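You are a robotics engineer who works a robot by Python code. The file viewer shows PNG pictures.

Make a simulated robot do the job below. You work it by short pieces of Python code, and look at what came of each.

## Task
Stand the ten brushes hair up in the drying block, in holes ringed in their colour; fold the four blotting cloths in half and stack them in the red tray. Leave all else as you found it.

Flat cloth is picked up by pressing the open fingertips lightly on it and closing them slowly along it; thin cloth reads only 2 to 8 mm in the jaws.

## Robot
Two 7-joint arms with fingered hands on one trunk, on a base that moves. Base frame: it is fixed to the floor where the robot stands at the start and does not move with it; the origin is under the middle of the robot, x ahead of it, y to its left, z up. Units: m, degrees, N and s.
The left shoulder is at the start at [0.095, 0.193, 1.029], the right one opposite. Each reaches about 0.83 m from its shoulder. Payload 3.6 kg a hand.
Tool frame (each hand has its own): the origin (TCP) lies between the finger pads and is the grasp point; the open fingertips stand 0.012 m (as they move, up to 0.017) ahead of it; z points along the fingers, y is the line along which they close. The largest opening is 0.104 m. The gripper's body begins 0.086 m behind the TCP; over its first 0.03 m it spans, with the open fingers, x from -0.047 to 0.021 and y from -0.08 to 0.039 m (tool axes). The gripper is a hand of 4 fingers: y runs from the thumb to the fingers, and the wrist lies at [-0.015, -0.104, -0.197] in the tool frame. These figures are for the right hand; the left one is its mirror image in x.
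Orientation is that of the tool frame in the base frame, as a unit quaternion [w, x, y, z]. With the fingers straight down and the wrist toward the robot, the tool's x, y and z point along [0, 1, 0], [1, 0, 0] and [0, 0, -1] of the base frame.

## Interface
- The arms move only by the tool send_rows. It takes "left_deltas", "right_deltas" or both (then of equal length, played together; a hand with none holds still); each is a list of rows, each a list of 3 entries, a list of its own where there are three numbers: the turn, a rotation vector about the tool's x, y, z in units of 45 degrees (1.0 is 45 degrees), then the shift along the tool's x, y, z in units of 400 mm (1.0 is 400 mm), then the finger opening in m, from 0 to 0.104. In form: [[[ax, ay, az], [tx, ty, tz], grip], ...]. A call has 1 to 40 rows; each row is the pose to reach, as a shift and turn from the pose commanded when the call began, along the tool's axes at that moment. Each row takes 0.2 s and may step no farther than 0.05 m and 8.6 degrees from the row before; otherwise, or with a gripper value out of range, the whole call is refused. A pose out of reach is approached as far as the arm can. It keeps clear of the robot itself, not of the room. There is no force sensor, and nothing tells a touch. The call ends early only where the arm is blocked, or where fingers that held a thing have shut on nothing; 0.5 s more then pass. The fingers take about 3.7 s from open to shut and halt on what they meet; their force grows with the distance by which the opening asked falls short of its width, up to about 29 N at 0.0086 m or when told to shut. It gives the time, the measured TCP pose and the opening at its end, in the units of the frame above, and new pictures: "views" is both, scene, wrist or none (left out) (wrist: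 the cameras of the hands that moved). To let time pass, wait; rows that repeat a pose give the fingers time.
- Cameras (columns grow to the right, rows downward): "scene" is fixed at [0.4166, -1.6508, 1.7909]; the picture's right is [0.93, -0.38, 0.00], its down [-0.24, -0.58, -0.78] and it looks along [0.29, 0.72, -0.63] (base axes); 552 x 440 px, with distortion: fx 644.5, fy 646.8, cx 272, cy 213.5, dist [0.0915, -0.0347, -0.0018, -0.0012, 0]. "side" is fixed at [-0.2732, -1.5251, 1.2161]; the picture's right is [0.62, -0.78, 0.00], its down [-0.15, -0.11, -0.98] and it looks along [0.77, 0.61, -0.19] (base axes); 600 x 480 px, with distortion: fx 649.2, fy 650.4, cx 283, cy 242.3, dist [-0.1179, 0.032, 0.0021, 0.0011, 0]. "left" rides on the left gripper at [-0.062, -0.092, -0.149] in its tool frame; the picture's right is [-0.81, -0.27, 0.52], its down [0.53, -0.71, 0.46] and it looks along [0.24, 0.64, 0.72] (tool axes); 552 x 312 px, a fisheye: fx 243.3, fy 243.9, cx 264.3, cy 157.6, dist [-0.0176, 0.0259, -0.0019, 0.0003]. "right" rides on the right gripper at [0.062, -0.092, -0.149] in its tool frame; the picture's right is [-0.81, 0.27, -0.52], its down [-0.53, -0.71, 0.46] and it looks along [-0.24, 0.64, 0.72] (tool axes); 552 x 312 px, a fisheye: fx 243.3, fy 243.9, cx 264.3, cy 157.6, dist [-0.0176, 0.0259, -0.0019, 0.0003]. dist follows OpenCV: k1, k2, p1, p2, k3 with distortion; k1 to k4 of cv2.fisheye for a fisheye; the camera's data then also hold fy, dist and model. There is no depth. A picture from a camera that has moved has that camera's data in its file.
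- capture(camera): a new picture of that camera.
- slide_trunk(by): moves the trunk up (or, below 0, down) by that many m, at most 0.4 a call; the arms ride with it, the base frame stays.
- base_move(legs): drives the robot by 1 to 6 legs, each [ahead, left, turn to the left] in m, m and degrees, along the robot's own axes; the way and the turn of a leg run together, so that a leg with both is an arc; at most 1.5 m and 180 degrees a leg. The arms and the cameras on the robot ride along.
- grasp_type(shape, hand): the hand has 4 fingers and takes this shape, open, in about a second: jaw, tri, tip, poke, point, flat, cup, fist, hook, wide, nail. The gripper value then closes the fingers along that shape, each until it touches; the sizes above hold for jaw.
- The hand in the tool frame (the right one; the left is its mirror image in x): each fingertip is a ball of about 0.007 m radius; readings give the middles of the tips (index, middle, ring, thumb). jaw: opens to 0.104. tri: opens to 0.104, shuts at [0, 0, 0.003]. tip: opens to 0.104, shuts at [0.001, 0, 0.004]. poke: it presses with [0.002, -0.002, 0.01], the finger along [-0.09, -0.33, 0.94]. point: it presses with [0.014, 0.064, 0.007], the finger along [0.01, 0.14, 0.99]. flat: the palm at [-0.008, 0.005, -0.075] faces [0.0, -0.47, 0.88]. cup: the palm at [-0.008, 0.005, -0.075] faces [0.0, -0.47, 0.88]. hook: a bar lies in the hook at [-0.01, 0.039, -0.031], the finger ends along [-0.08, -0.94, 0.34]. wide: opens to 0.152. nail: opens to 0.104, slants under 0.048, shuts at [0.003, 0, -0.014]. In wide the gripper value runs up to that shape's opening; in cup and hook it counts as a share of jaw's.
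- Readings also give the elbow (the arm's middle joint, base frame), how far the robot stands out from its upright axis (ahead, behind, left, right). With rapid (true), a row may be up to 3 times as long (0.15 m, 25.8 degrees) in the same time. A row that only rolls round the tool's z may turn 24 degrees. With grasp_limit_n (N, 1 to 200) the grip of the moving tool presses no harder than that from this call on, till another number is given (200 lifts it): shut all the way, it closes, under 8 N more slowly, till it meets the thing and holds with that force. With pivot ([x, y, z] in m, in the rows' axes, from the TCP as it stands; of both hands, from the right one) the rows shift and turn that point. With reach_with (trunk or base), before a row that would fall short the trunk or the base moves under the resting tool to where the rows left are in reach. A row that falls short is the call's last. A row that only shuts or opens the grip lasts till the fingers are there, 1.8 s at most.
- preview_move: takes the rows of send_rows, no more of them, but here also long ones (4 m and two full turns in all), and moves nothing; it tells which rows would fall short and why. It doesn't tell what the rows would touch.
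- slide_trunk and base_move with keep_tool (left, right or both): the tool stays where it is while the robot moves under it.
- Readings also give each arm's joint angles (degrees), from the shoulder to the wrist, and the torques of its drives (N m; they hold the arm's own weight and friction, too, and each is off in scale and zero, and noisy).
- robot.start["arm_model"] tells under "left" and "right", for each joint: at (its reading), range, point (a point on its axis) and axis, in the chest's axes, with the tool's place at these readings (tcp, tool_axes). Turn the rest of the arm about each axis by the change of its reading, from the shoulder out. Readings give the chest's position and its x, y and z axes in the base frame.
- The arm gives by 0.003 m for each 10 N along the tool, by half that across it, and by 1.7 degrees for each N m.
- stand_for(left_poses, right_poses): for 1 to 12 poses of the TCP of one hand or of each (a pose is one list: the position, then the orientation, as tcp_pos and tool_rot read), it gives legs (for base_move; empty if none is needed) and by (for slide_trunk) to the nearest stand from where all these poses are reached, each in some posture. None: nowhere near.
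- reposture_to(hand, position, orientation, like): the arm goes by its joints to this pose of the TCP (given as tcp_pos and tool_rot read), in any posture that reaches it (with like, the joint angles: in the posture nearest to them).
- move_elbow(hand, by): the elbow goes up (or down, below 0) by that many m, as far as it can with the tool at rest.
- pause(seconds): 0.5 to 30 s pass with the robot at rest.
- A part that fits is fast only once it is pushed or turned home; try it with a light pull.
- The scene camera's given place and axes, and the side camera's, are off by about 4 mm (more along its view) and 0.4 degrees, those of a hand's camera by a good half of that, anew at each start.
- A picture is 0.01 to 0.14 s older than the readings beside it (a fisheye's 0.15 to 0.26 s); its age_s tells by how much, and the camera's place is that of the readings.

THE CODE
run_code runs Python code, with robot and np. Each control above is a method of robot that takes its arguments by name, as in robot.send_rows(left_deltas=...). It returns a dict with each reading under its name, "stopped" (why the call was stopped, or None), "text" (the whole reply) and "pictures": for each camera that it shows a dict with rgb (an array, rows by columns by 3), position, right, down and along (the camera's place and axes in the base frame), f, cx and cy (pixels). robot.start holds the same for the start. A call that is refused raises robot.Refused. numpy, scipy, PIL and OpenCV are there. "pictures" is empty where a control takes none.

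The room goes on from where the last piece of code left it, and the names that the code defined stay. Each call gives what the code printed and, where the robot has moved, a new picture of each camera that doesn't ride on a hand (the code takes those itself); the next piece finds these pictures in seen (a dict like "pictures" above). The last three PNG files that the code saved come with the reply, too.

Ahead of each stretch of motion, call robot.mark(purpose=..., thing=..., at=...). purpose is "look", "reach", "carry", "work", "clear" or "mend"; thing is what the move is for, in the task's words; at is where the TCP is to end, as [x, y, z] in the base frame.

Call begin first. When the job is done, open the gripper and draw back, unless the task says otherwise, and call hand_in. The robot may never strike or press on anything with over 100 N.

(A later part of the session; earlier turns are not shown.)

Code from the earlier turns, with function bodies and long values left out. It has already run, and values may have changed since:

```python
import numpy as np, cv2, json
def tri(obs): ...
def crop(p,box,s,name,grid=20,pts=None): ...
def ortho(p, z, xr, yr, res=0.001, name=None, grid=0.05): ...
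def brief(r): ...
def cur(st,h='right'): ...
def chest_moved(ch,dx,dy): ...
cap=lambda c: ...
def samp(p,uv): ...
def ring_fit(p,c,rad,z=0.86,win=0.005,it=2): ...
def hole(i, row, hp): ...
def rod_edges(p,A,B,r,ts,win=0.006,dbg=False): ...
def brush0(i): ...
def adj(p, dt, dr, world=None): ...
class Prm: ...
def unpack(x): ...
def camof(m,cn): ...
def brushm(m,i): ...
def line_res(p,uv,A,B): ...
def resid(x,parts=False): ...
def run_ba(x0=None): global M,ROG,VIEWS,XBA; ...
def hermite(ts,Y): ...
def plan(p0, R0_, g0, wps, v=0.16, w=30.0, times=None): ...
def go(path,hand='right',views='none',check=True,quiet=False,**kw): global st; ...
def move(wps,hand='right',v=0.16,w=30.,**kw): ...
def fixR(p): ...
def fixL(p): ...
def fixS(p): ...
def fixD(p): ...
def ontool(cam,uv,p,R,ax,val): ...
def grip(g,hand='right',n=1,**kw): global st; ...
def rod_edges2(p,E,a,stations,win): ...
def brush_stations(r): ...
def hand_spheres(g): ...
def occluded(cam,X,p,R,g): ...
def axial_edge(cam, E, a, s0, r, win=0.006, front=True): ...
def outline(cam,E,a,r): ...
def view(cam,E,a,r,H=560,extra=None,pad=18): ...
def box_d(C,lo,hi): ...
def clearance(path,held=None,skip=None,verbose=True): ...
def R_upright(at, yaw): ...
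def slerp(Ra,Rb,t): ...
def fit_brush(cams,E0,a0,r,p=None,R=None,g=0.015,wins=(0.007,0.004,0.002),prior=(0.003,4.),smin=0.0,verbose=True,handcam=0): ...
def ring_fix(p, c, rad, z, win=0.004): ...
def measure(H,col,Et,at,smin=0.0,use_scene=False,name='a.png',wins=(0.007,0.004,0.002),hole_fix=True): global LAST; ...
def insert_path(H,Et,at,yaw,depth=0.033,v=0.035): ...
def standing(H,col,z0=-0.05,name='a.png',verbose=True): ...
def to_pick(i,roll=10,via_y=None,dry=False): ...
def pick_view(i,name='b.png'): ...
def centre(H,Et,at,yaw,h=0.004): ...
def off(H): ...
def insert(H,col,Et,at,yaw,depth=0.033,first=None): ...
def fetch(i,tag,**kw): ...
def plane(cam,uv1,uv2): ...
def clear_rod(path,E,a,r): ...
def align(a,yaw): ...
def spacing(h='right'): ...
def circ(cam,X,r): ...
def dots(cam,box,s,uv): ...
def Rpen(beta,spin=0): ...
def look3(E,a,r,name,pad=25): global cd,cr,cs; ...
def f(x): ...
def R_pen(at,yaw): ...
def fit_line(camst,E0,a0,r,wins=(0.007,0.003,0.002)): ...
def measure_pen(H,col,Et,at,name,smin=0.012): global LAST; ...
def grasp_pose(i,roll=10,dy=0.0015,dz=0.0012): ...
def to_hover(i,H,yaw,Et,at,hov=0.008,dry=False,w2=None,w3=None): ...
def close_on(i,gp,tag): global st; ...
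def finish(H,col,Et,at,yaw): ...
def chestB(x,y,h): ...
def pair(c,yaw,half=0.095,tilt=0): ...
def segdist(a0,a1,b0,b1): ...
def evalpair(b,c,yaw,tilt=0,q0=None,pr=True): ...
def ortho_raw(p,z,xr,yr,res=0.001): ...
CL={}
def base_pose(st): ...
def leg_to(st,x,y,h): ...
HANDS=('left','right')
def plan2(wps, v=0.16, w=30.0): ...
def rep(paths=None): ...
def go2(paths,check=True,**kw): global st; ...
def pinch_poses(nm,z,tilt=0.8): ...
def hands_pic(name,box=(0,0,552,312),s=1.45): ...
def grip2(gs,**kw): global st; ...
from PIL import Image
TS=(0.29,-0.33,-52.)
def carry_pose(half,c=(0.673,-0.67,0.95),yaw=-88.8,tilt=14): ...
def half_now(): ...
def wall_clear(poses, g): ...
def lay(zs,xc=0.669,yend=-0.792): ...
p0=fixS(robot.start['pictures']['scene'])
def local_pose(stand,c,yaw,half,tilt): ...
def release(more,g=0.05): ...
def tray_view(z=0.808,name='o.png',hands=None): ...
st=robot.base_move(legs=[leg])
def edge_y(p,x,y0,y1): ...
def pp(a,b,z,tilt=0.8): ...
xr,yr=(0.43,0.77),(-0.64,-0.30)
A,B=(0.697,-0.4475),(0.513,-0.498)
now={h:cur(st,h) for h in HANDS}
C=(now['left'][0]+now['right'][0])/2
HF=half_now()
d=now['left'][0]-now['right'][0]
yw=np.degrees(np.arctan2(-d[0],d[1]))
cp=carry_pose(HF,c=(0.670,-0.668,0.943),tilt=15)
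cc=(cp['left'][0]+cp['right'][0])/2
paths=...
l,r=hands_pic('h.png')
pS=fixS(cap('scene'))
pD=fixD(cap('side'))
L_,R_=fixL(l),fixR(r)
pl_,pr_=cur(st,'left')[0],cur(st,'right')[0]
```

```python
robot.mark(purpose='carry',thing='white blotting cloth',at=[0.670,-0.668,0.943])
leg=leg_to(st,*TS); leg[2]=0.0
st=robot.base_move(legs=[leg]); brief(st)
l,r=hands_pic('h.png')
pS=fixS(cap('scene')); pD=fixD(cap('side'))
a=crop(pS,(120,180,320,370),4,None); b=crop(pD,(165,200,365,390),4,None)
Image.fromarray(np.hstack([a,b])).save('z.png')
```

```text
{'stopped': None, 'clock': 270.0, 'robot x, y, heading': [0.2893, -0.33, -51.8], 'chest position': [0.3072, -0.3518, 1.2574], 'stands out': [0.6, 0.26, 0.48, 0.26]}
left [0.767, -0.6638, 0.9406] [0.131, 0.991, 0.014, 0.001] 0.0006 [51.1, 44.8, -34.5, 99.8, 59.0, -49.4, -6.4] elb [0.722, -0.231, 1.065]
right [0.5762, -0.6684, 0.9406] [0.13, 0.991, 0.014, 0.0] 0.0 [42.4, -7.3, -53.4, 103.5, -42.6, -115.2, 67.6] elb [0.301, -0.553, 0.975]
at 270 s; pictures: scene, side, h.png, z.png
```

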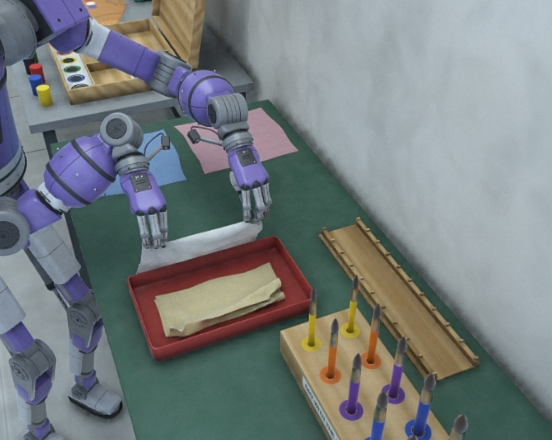

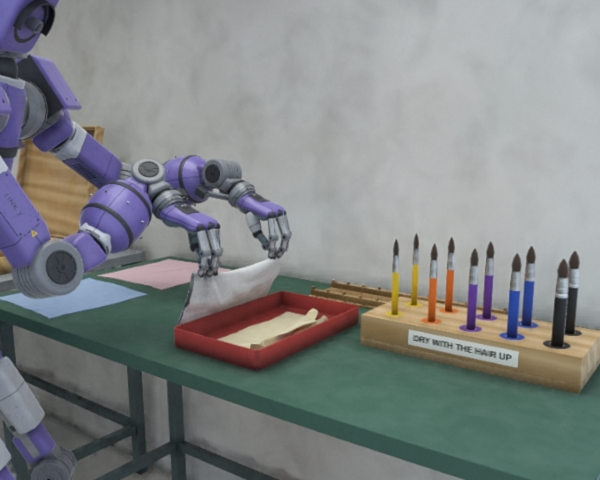

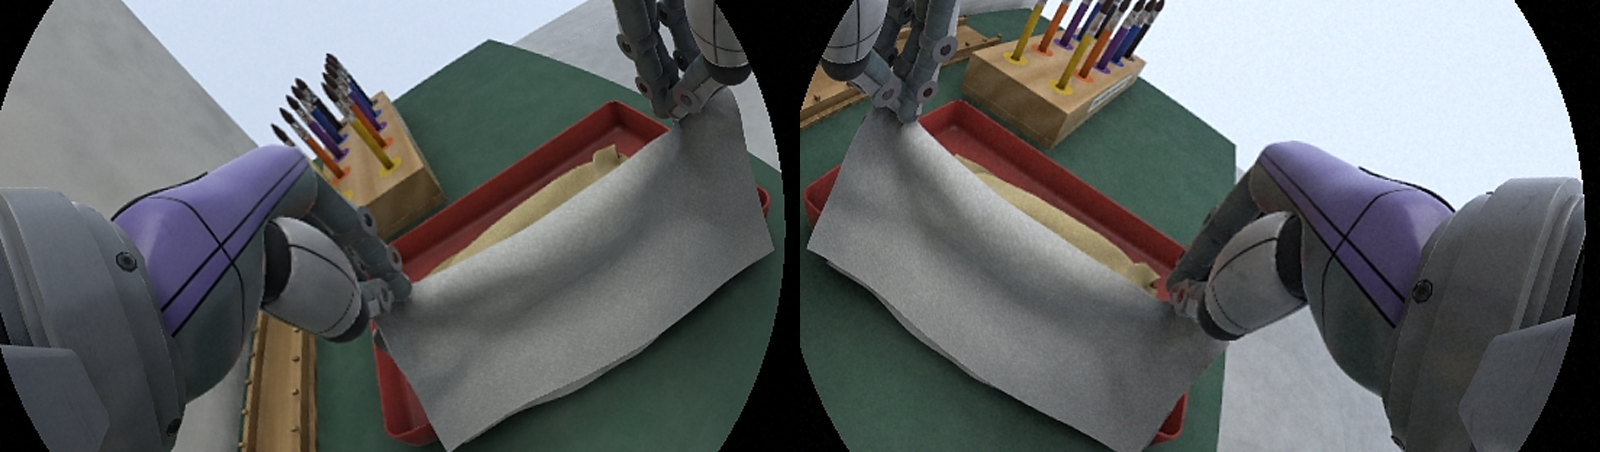

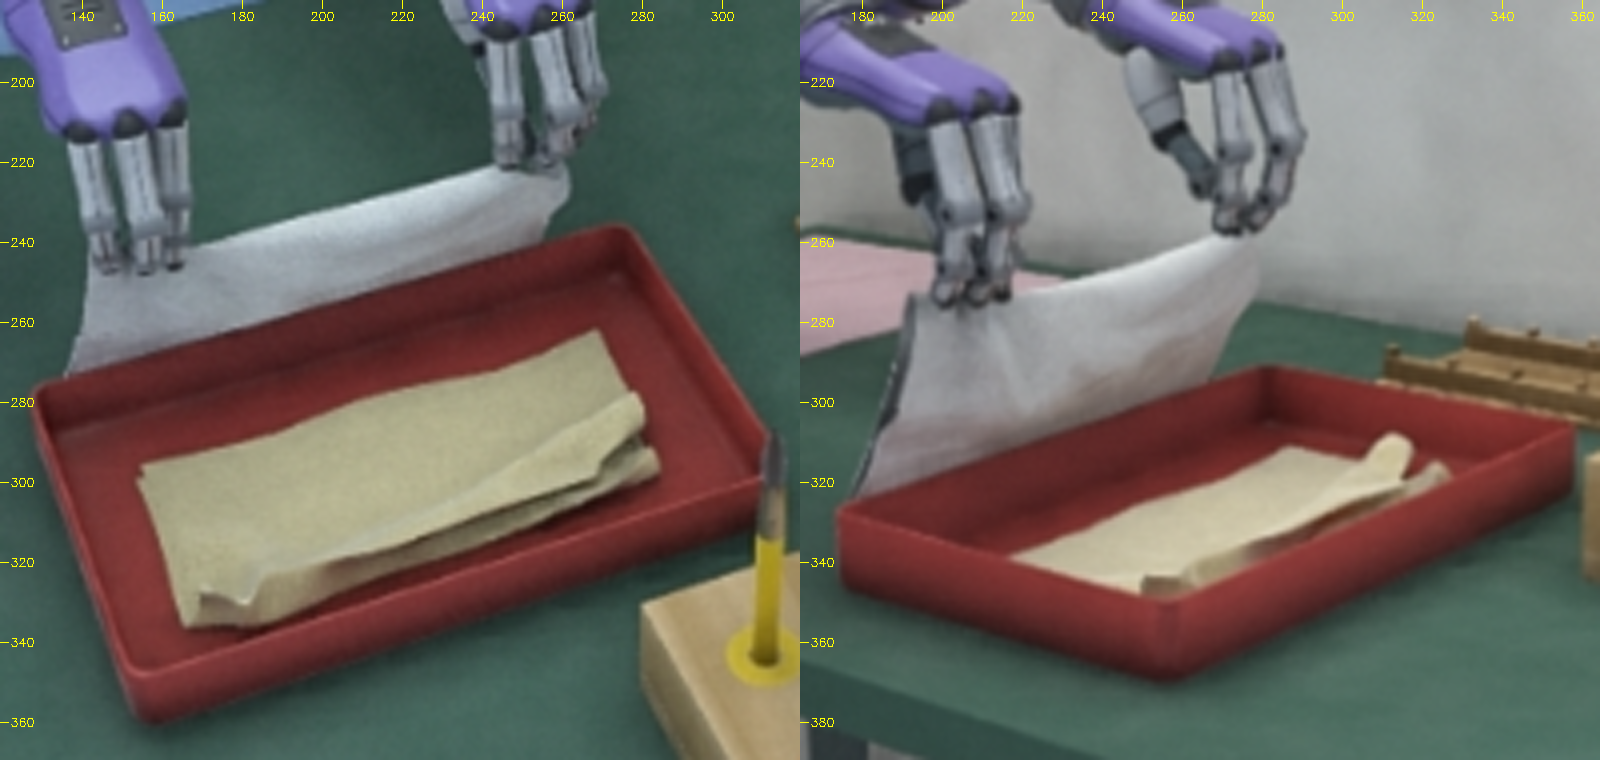

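```python
def lay(zend,xc=0.669,yend=-0.792):
    hf=half_now(); x0=(cur(st,'left')[0][0]+cur(st,'right')[0][0])/2
    W=[(0.5,-0.703,0.915,14,0.09),(0.9,-0.738,max(0.885,zend+0.035),12,0.08),(1,-0.770,zend+0.02,11,0.07),(1,yend,zend,10,0.055)]
    return plan2([(pair((x0+f*(xc-x0),y,z),-88.8,half=hf,tilt=tl),0.0,v) for f,y,z,tl,v in W])
print(wall_clear(pair((0.687,-0.799,0.835),-88.8,half=HF,tilt=10),0.018))
robot.mark(purpose='carry',thing='white blotting cloth',at=[0.687,-0.799,0.835])
go2(lay(0.835,0.687,-0.799))
l,r=hands_pic('h.png')
pS,pD=tray_view(0.812,hands=(l,r))
```

```text
{'left': {'R': 8, 'L': 103, 'F': 21, 'N': 233, 'fl': 17}, 'right': {'R': 8, 'L': 103, 'F': 212, 'N': 47, 'fl': 17}}
rows 14 t 273.4 stop None chest [0.3077, -0.3525, 1.2571]
   left [ 0.7828 -0.7975  0.8344] [ 0.4 -0.5 -0.6] open 0.0006 q [69.1, 14.9, -42.6, 45.3, 63.3, -40.0, -32.9] elb [0.672, -0.404, 1.068] 
      tips [[-0.0083, 0.0031, 0.0013], [0.0122, 0.0087, 0.0041], [0.0278, 0.0022, 0.0009], [0.001, 0.004, -0.0021]]
   right [ 0.5921 -0.8014  0.8343] [ 0.5 -0.4 -0.7] open 0.0 q [51.7, 2.5, -48.0, 77.7, -21.4, -90.7, 79.6] elb [0.288, -0.625, 0.996] 
      tips [[0.0027, 0.009, 0.0044], [-0.0113, 0.0056, 0.0046], [-0.0265, 0.0015, 0.0004], [-0.001, 0.0008, -0.0005]]
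at 273 s; pictures: scene, side, h.png, o.png, z.png
```

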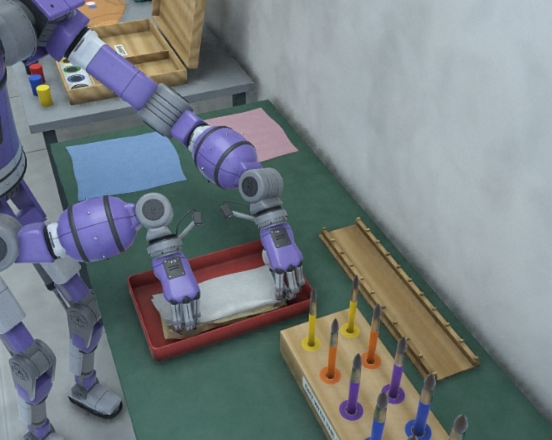

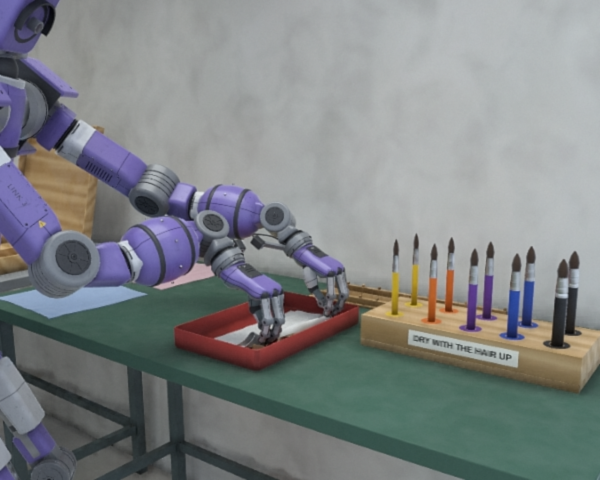

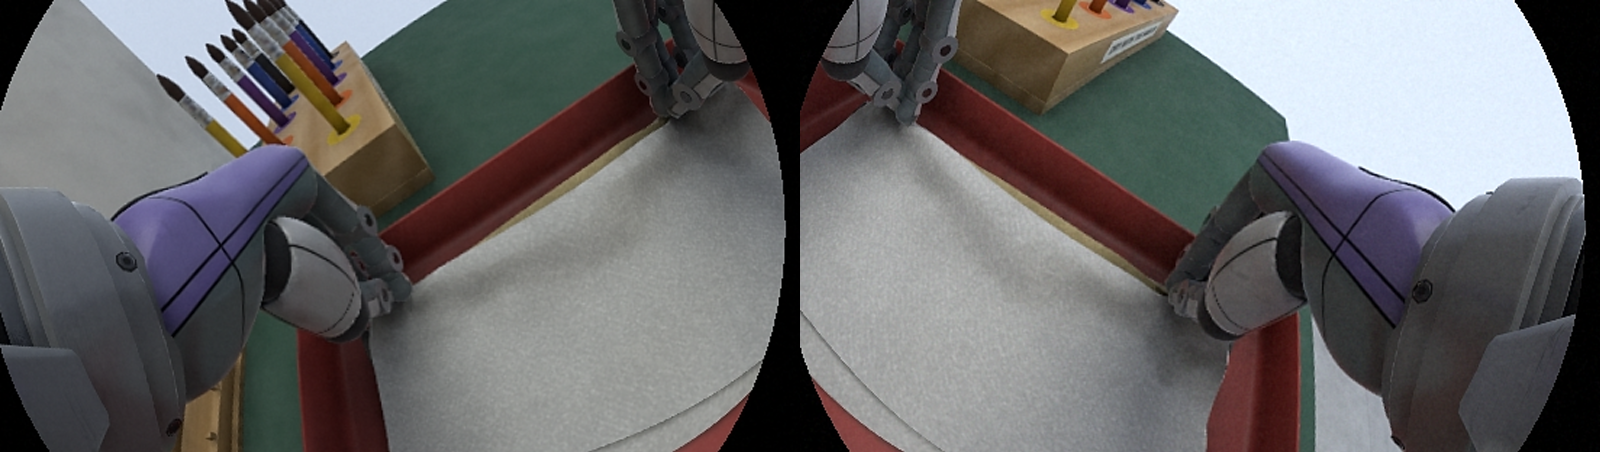

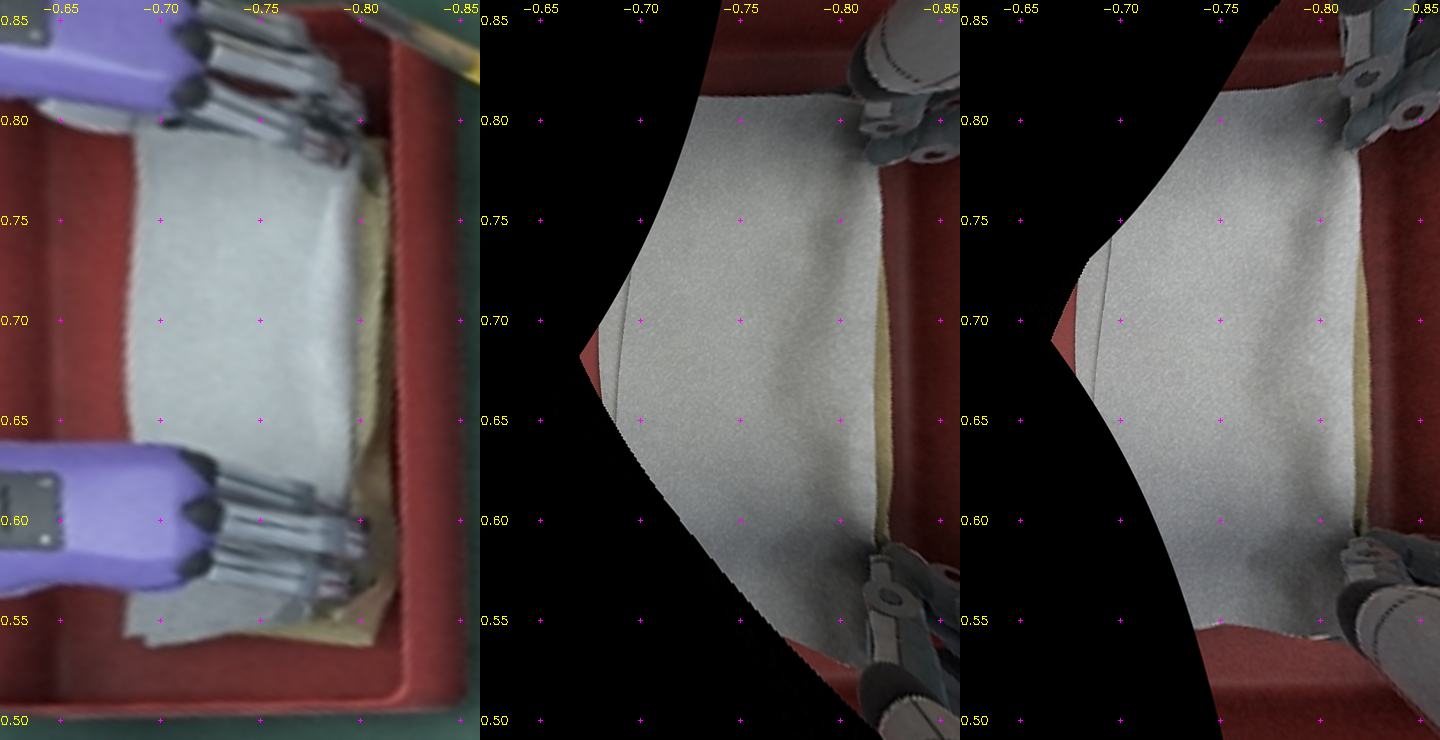

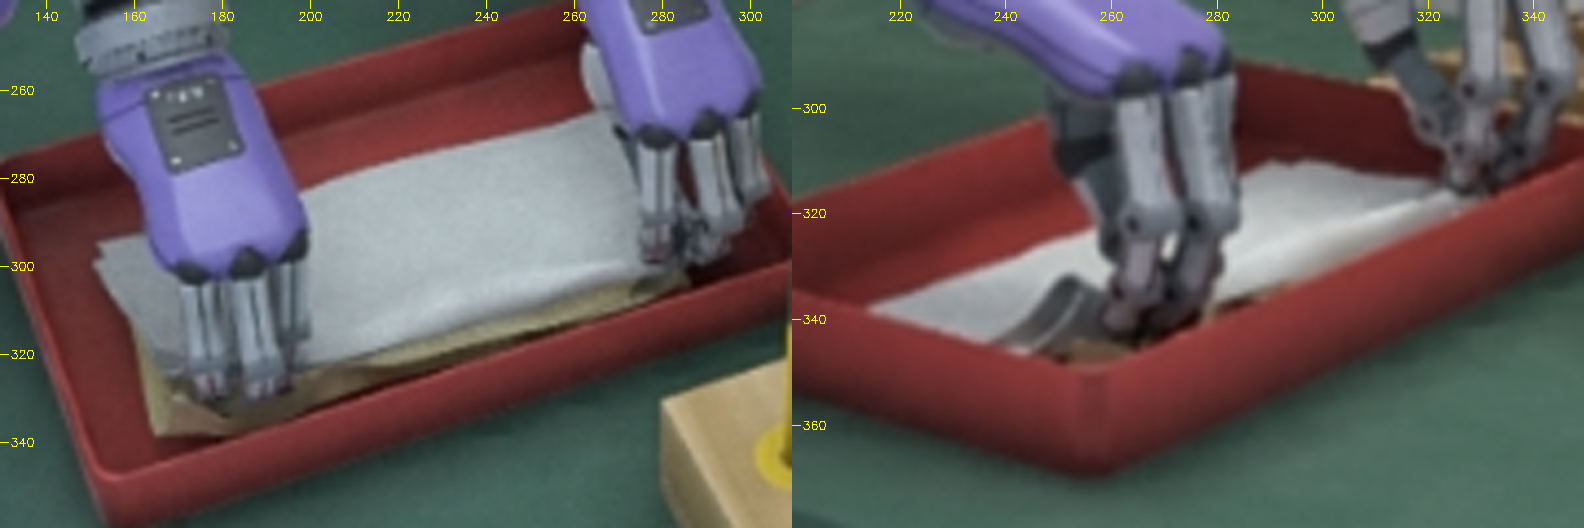

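```python
d0=fixD(robot.start['pictures']['side'])
crop(d0,(0,280,240,480),4,'z.png')
q={h:st[h+'_joint angles'] for h in HANDS}
ps=pinch_poses('blue',0.81); cb=(ps['left'][0]+ps['right'][0])/2; d=CL['blue'][0,:2]-CL['blue'][1,:2]; yb=np.degrees(np.arctan2(-d[0],d[1])); print(cb,yb)
for b in [(0.105,-0.25,0),(0.09,-0.23,-3)]:
    q1=evalpair(b,cb+[0,0,0.08],yb,tilt=6,q0=q); evalpair(b,cb,yb,tilt=0.8,q0=q1)
ps=pinch_poses('pink',0.81); cpk=(ps['left'][0]+ps['right'][0])/2; d=CL['pink'][0,:2]-CL['pink'][1,:2]; yp=np.degrees(np.arctan2(-d[0],d[1])); print(cpk,yp)
for b in [(0.29,-0.33,12),(0.29,-0.33,18),(0.29,-0.33,5),(0.27,-0.29,10)]:
    evalpair(b,cpk,yp,tilt=0.8,q0=q)
```

```text
[ 0.5944 -0.1675  0.81  ] -2.736258364144462
(0.105, -0.25, 0) [ 0.5944 -0.1675  0.89  ] -2.736258364144462 fore dist 0.22
     left [ 43.  44. -42. 116.  18. -70.  48.] e 0.000 elb [0.27 0.15 1.04] mg 28
     right [ 39.   6. -40. 109. -12. -87.  42.] e 0.000 elb [ 0.27 -0.46  0.96] mg 28
(0.105, -0.25, 0) [ 0.5944 -0.1675  0.81  ] -2.736258364144462 fore dist 0.22
     left [ 40.  38. -42. 103.  17. -63.  44.] e 0.000 elb [0.26 0.12 1.02] mg 41
     right [ 41.  11. -47.  96.  -6. -78.  51.] e 0.000 elb [ 0.28 -0.48  0.97] mg 34
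(0.09, -0.23, -3) [ 0.5944 -0.1675  0.89  ] -2.736258364144462 fore dist 0.22
     left [ 43.  43. -41. 115.  17. -71.  49.] e 0.000 elb [0.27 0.15 1.04] mg 29
     right [ 43.   9. -42. 105.  -7. -85.  43.] e 0.000 elb [ 0.27 -0.46  0.97] mg 30
(0.09, -0.23, -3) [ 0.5944 -0.1675  0.81  ] -2.736258364144462 fore dist 0.22
     left [ 40.  38. -42. 102.  16. -64.  46.] e 0.000 elb [0.27 0.13 1.02] mg 42
     right [ 45.  11. -49.  92.  -2. -76.  50.] e 0.000 elb [ 0.27 -0.47  0.98] mg 34
[ 0.9103 -0.1605  0.81  ] 1.8532058899573791
(0.29, -0.33, 12) [ 0.9103 -0.1605  0.81  ] 1.8532058899573791 fore dist 0.22
     left [ 65.  13. -40.  51.  27. -49.  13.] e 0.000 elb [ 0.51 -0.03  1.05] mg 36
     right [ 63.   7. -49.  60.   6. -64.  54.] e 0.000 elb [ 0.6  -0.48  1.04] mg 30
(0.29, -0.33, 18) [ 0.9103 -0.1605  0.81  ] 1.8532058899573791 fore dist 0.22
     left [ 74.   7. -55.  39.  38. -42.  14.] e 0.000 elb [ 0.52 -0.04  1.08] mg 30
     right [ 58.  13. -42.  68.   4. -67.  53.] e 0.000 elb [ 0.61 -0.48  1.02] mg 36
(0.29, -0.33, 5) [ 0.9103 -0.1605  0.81  ] 1.8532058899573791 fore dist 0.22
     left [ 58.  22. -33.  62.  26. -52.  16.] e 0.000 elb [ 0.51 -0.02  1.04] mg 45
     right [ 80.   2. -85.  49.  29. -54.  69.] e 0.000 elb [ 0.62 -0.48  1.1 ] mg 25
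(0.27, -0.29, 10) [ 0.9103 -0.1605  0.81  ] 1.8532058899573791 fore dist 0.22
     left [ 67.   9. -38.  47.  23. -48.  16.] e 0.000 elb [ 0.52 -0.02  1.06] mg 32
     right [ 63.   7. -45.  57.   7. -60.  47.] e 0.000 elb [ 0.58 -0.45  1.04] mg 30
at 273 s; pictures: z.png
```

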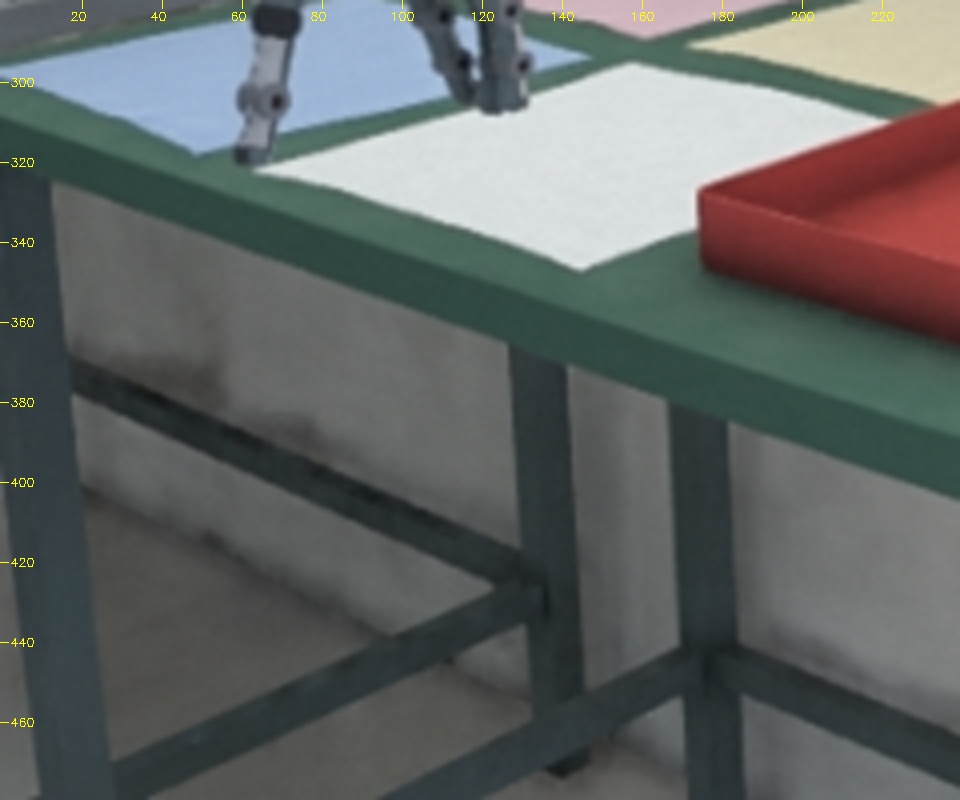

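```python
BS=(0.105,-0.25,0.)
hv=local_pose(BS,cb+[0,0,0.08],yb,0.097,5); print(hv['left'][0],hv['right'][0])
def release(more,g=0.05):
    now={h:cur(st,h) for h in HANDS}
    up={h:(now[h][0]+[0,0.006,0.03],now[h][1]) for h in HANDS}
    P=plan2([(up,g,0.07)]+more,w=25)
    return {h:[(now[h][0],now[h][1],0.022)]+P[h] for h in HANDS}
paths=release([(hv,0.05,0.14)])
print([min(min(v.values()) for v in wall_clear(dict(left=a[:2],right=b[:2]),min(b[2],0.022+0.006*i)).values()) for i,(a,b) in enumerate(zip(paths['left'],paths['right']))])
print([round(np.linalg.norm(a[0]-b[0]),3) for a,b in zip(paths['left'],paths['right'])])
robot.mark(purpose='clear',thing='white blotting cloth',at=[float(v) for v in (hv['left'][0]+hv['right'][0])/2])
go2(paths)
l,r=hands_pic('h.png')
pS,pD=tray_view(0.812,hands=(l,r))
```

```text
[ 0.7377 -0.6074  0.89  ] [ 0.5799 -0.7203  0.89  ]
[6, 8, 16, 23, 29, 36, 46, 37, 31, 40, 40, 41]
[np.float64(0.191), np.float64(0.191), np.float64(0.191), np.float64(0.191), np.float64(0.19), np.float64(0.187), np.float64(0.184), np.float64(0.184), np.float64(0.186), np.float64(0.189), np.float64(0.192), np.float64(0.194)]
rows 12 t 276.9 stop None chest [0.3074, -0.3522, 1.258]
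   left [ 0.7376 -0.6077  0.8915] [-0.1 -0.3  1.5] open 0.0488 q [38.9, 39.3, -33.4, 115.2, 18.6, -73.0, 40.6] elb [0.682, -0.217, 1.022] 
      tips [[-0.006, 0.0321, 0.0048], [0.0113, 0.0323, 0.0045], [0.0268, 0.0329, 0.0002], [0.0, -0.0329, 0.0025]]
   right [ 0.5796 -0.7204  0.8902] [-0.3 -0.1  0.2] open 0.0492 q [47.4, 14.8, -50.4, 108.3, -2.7, -89.6, 54.1] elb [0.222, -0.648, 0.989] 
      tips [[0.0055, 0.0317, 0.0034], [-0.0103, 0.0322, 0.0042], [-0.0281, 0.0326, -0.0001], [-0.0002, -0.0325, 0.0037]]
at 277 s; pictures: scene, side, h.png, o.png, z.png
```

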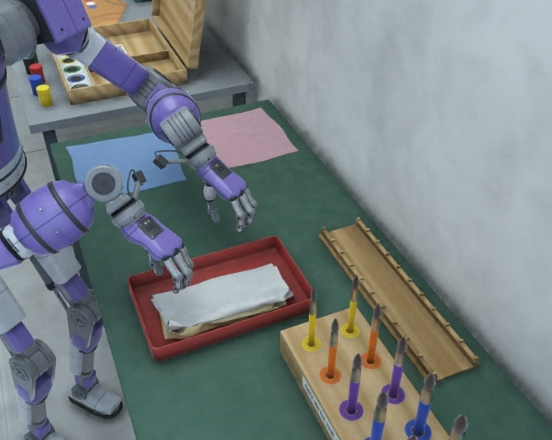

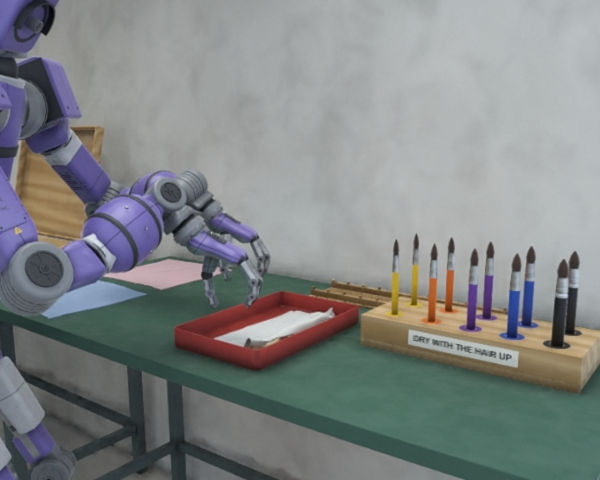

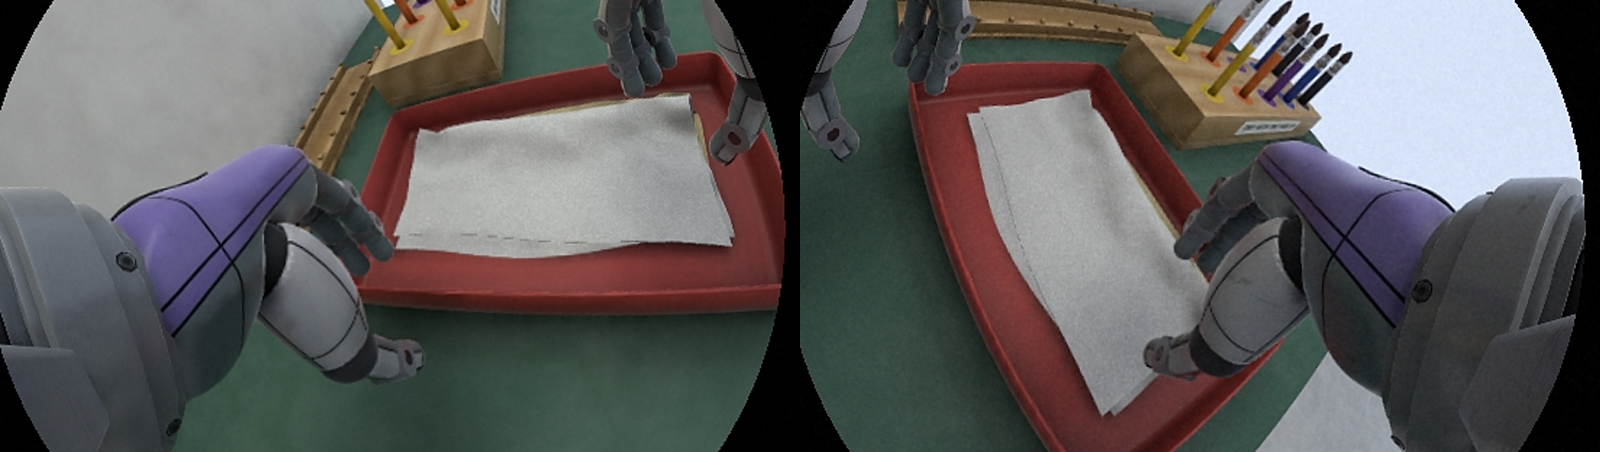

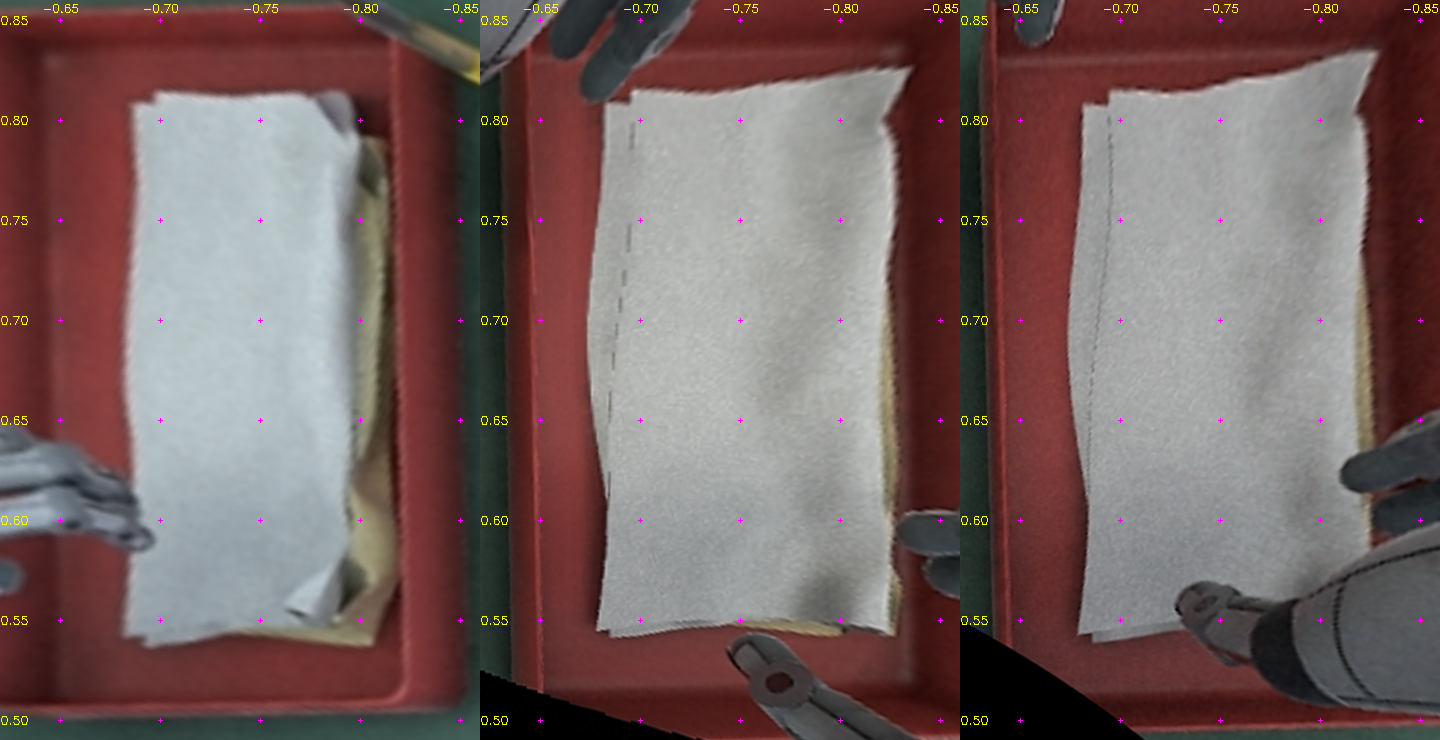

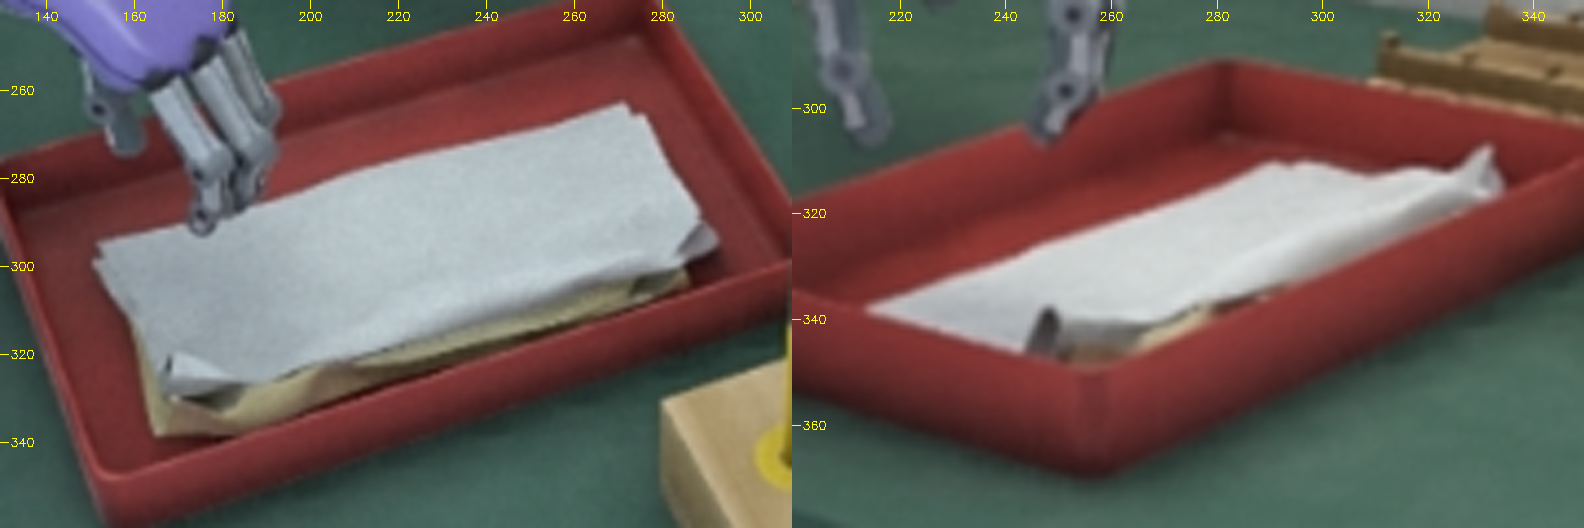

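```python
robot.mark(purpose='reach',thing='blue blotting cloth',at=[0.594,-0.168,0.81])
leg=leg_to(st,*BS); print(leg)
st=robot.base_move(legs=[leg]); brief(st)
l,r=hands_pic('h.png')
pS=fixS(cap('scene'))
xr,yr=(0.43,0.77),(-0.34,0.0)
Image.fromarray(np.hstack([ortho(p,0.802,xr,yr,0.00065,None) for p in (fixL(l),fixR(r),p0)])).save('o.png')
```

```text
[-0.20906771067175925, -0.008490031200090656, 51.69184889022651]
{'stopped': None, 'clock': 279.7, 'robot x, y, heading': [0.105, -0.2473, -0.3], 'chest position': [0.1341, -0.2497, 1.258], 'stands out': [0.56, 0.26, 0.46, 0.32]}
left [0.6025, -0.0739, 0.8911] [0.03, 0.725, 0.687, 0.026] 0.0488 [39.0, 39.3, -33.4, 115.1, 18.7, -73.0, 40.5] elb [0.262, 0.127, 1.022]
right [0.5916, -0.2672, 0.8902] [0.031, 0.726, 0.686, 0.029] 0.0492 [47.4, 14.7, -50.5, 108.3, -2.8, -89.7, 54.2] elb [0.311, -0.501, 0.989]
at 280 s; pictures: scene, side, h.png, o.png
```

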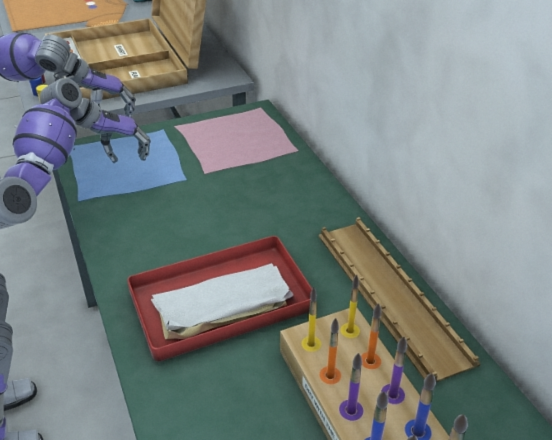

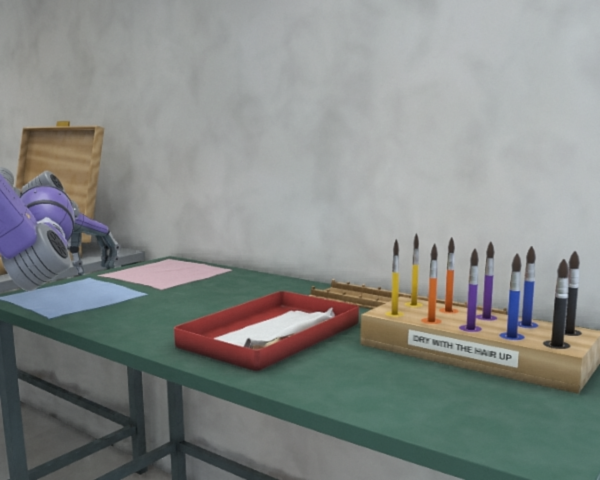

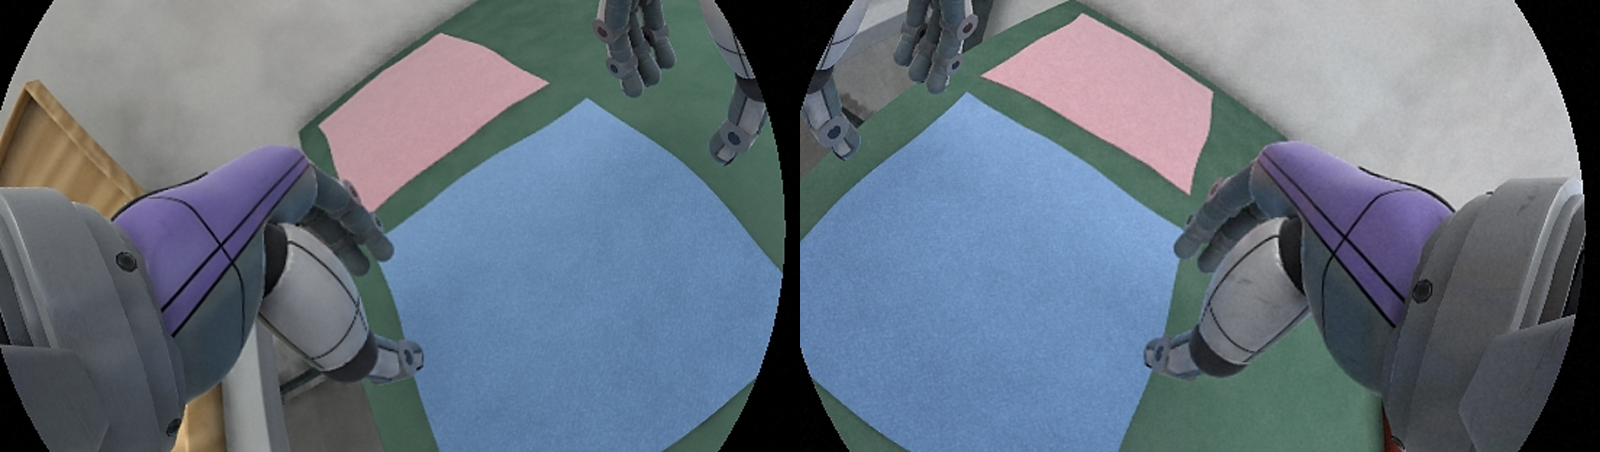

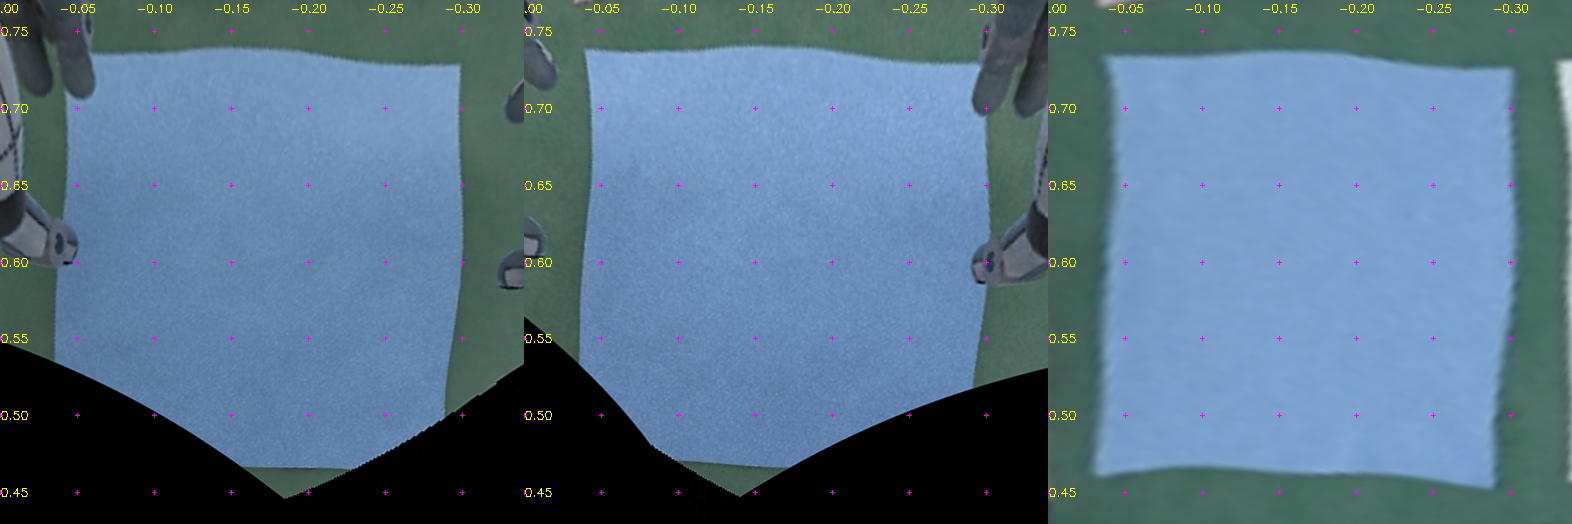

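```python
A,B=(0.605,-0.075),(0.597,-0.267)
robot.mark(purpose='reach',thing='blue blotting cloth',at=[0.60,-0.17,0.812])
go2(plan2([(pp(A,B,0.83),0.05,0.11),(pp(A,B,0.8095),0.05,0.04)]))
assert all(0.811<cur(st,h)[0][2]<0.8145 for h in HANDS)
robot.mark(purpose='work',thing='blue blotting cloth',at=[0.60,-0.17,0.812])
grip2([0.04,0.03,0.02,0.01,0.0,0.0],grasp_limit_n=20)
l,r=hands_pic('h.png')
pS=fixS(cap('scene'))
Image.fromarray(np.hstack([ortho(p,0.802,xr,yr,0.00065,None) for p in (fixL(l),fixR(r),pS)])).save('o.png')
Image.fromarray(np.hstack([crop(l,(390,10,550,160),4.8,None),crop(r,(0,10,160,160),4.8,None)])).save('z.png')
```

```text
rows 7 t 281.2 stop None chest [0.1319, -0.2497, 1.2583]
   left [ 0.6036 -0.0735  0.8126] [-0.4  0.   3.1] open 0.049 q [36.7, 34.9, -36.2, 102.4, 15.2, -64.2, 39.0] elb [0.256, 0.106, 1.005] 
      tips [[-0.006, 0.0321, 0.0048], [0.0113, 0.0323, 0.0045], [0.0268, 0.0329, 0.0002], [0.0, -0.0329, 0.0025]]
   right [ 0.595  -0.2647  0.8129] [-1.   0.8  3.4] open 0.0492 q [44.5, 13.2, -51.0, 95.2, -2.6, -77.9, 54.3] elb [0.298, -0.493, 0.98] 
      tips [[0.0055, 0.0317, 0.0034], [-0.0103, 0.0322, 0.0042], [-0.0281, 0.0326, -0.0001], [-0.0002, -0.0325, 0.0037]]
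t 284.8 stop None chest [0.1324, -0.2492, 1.2581]
   left [ 0.6042 -0.0724  0.8121]  open 0.0076 q [36.6, 34.9, -36.2, 102.4, 15.1, -64.0, 39.1] elb [0.255, 0.107, 1.005] 
      tips [[-0.0071, 0.0089, 0.0037], [0.0103, 0.009, 0.0015], [0.0273, 0.007, -0.0001], [-0.0003, 0.0013, -0.0014]]
   right [ 0.5956 -0.2642  0.8116]  open 0.0096 q [44.4, 13.2, -51.1, 95.1, -2.9, -77.5, 54.4] elb [0.297, -0.493, 0.979] 
      tips [[0.0068, 0.0109, 0.0032], [-0.0122, 0.0136, 0.003], [-0.0285, 0.009, 0.0012], [0.0023, -0.0029, 0.0003]]
at 285 s; pictures: scene, side, h.png, o.png, z.png
```

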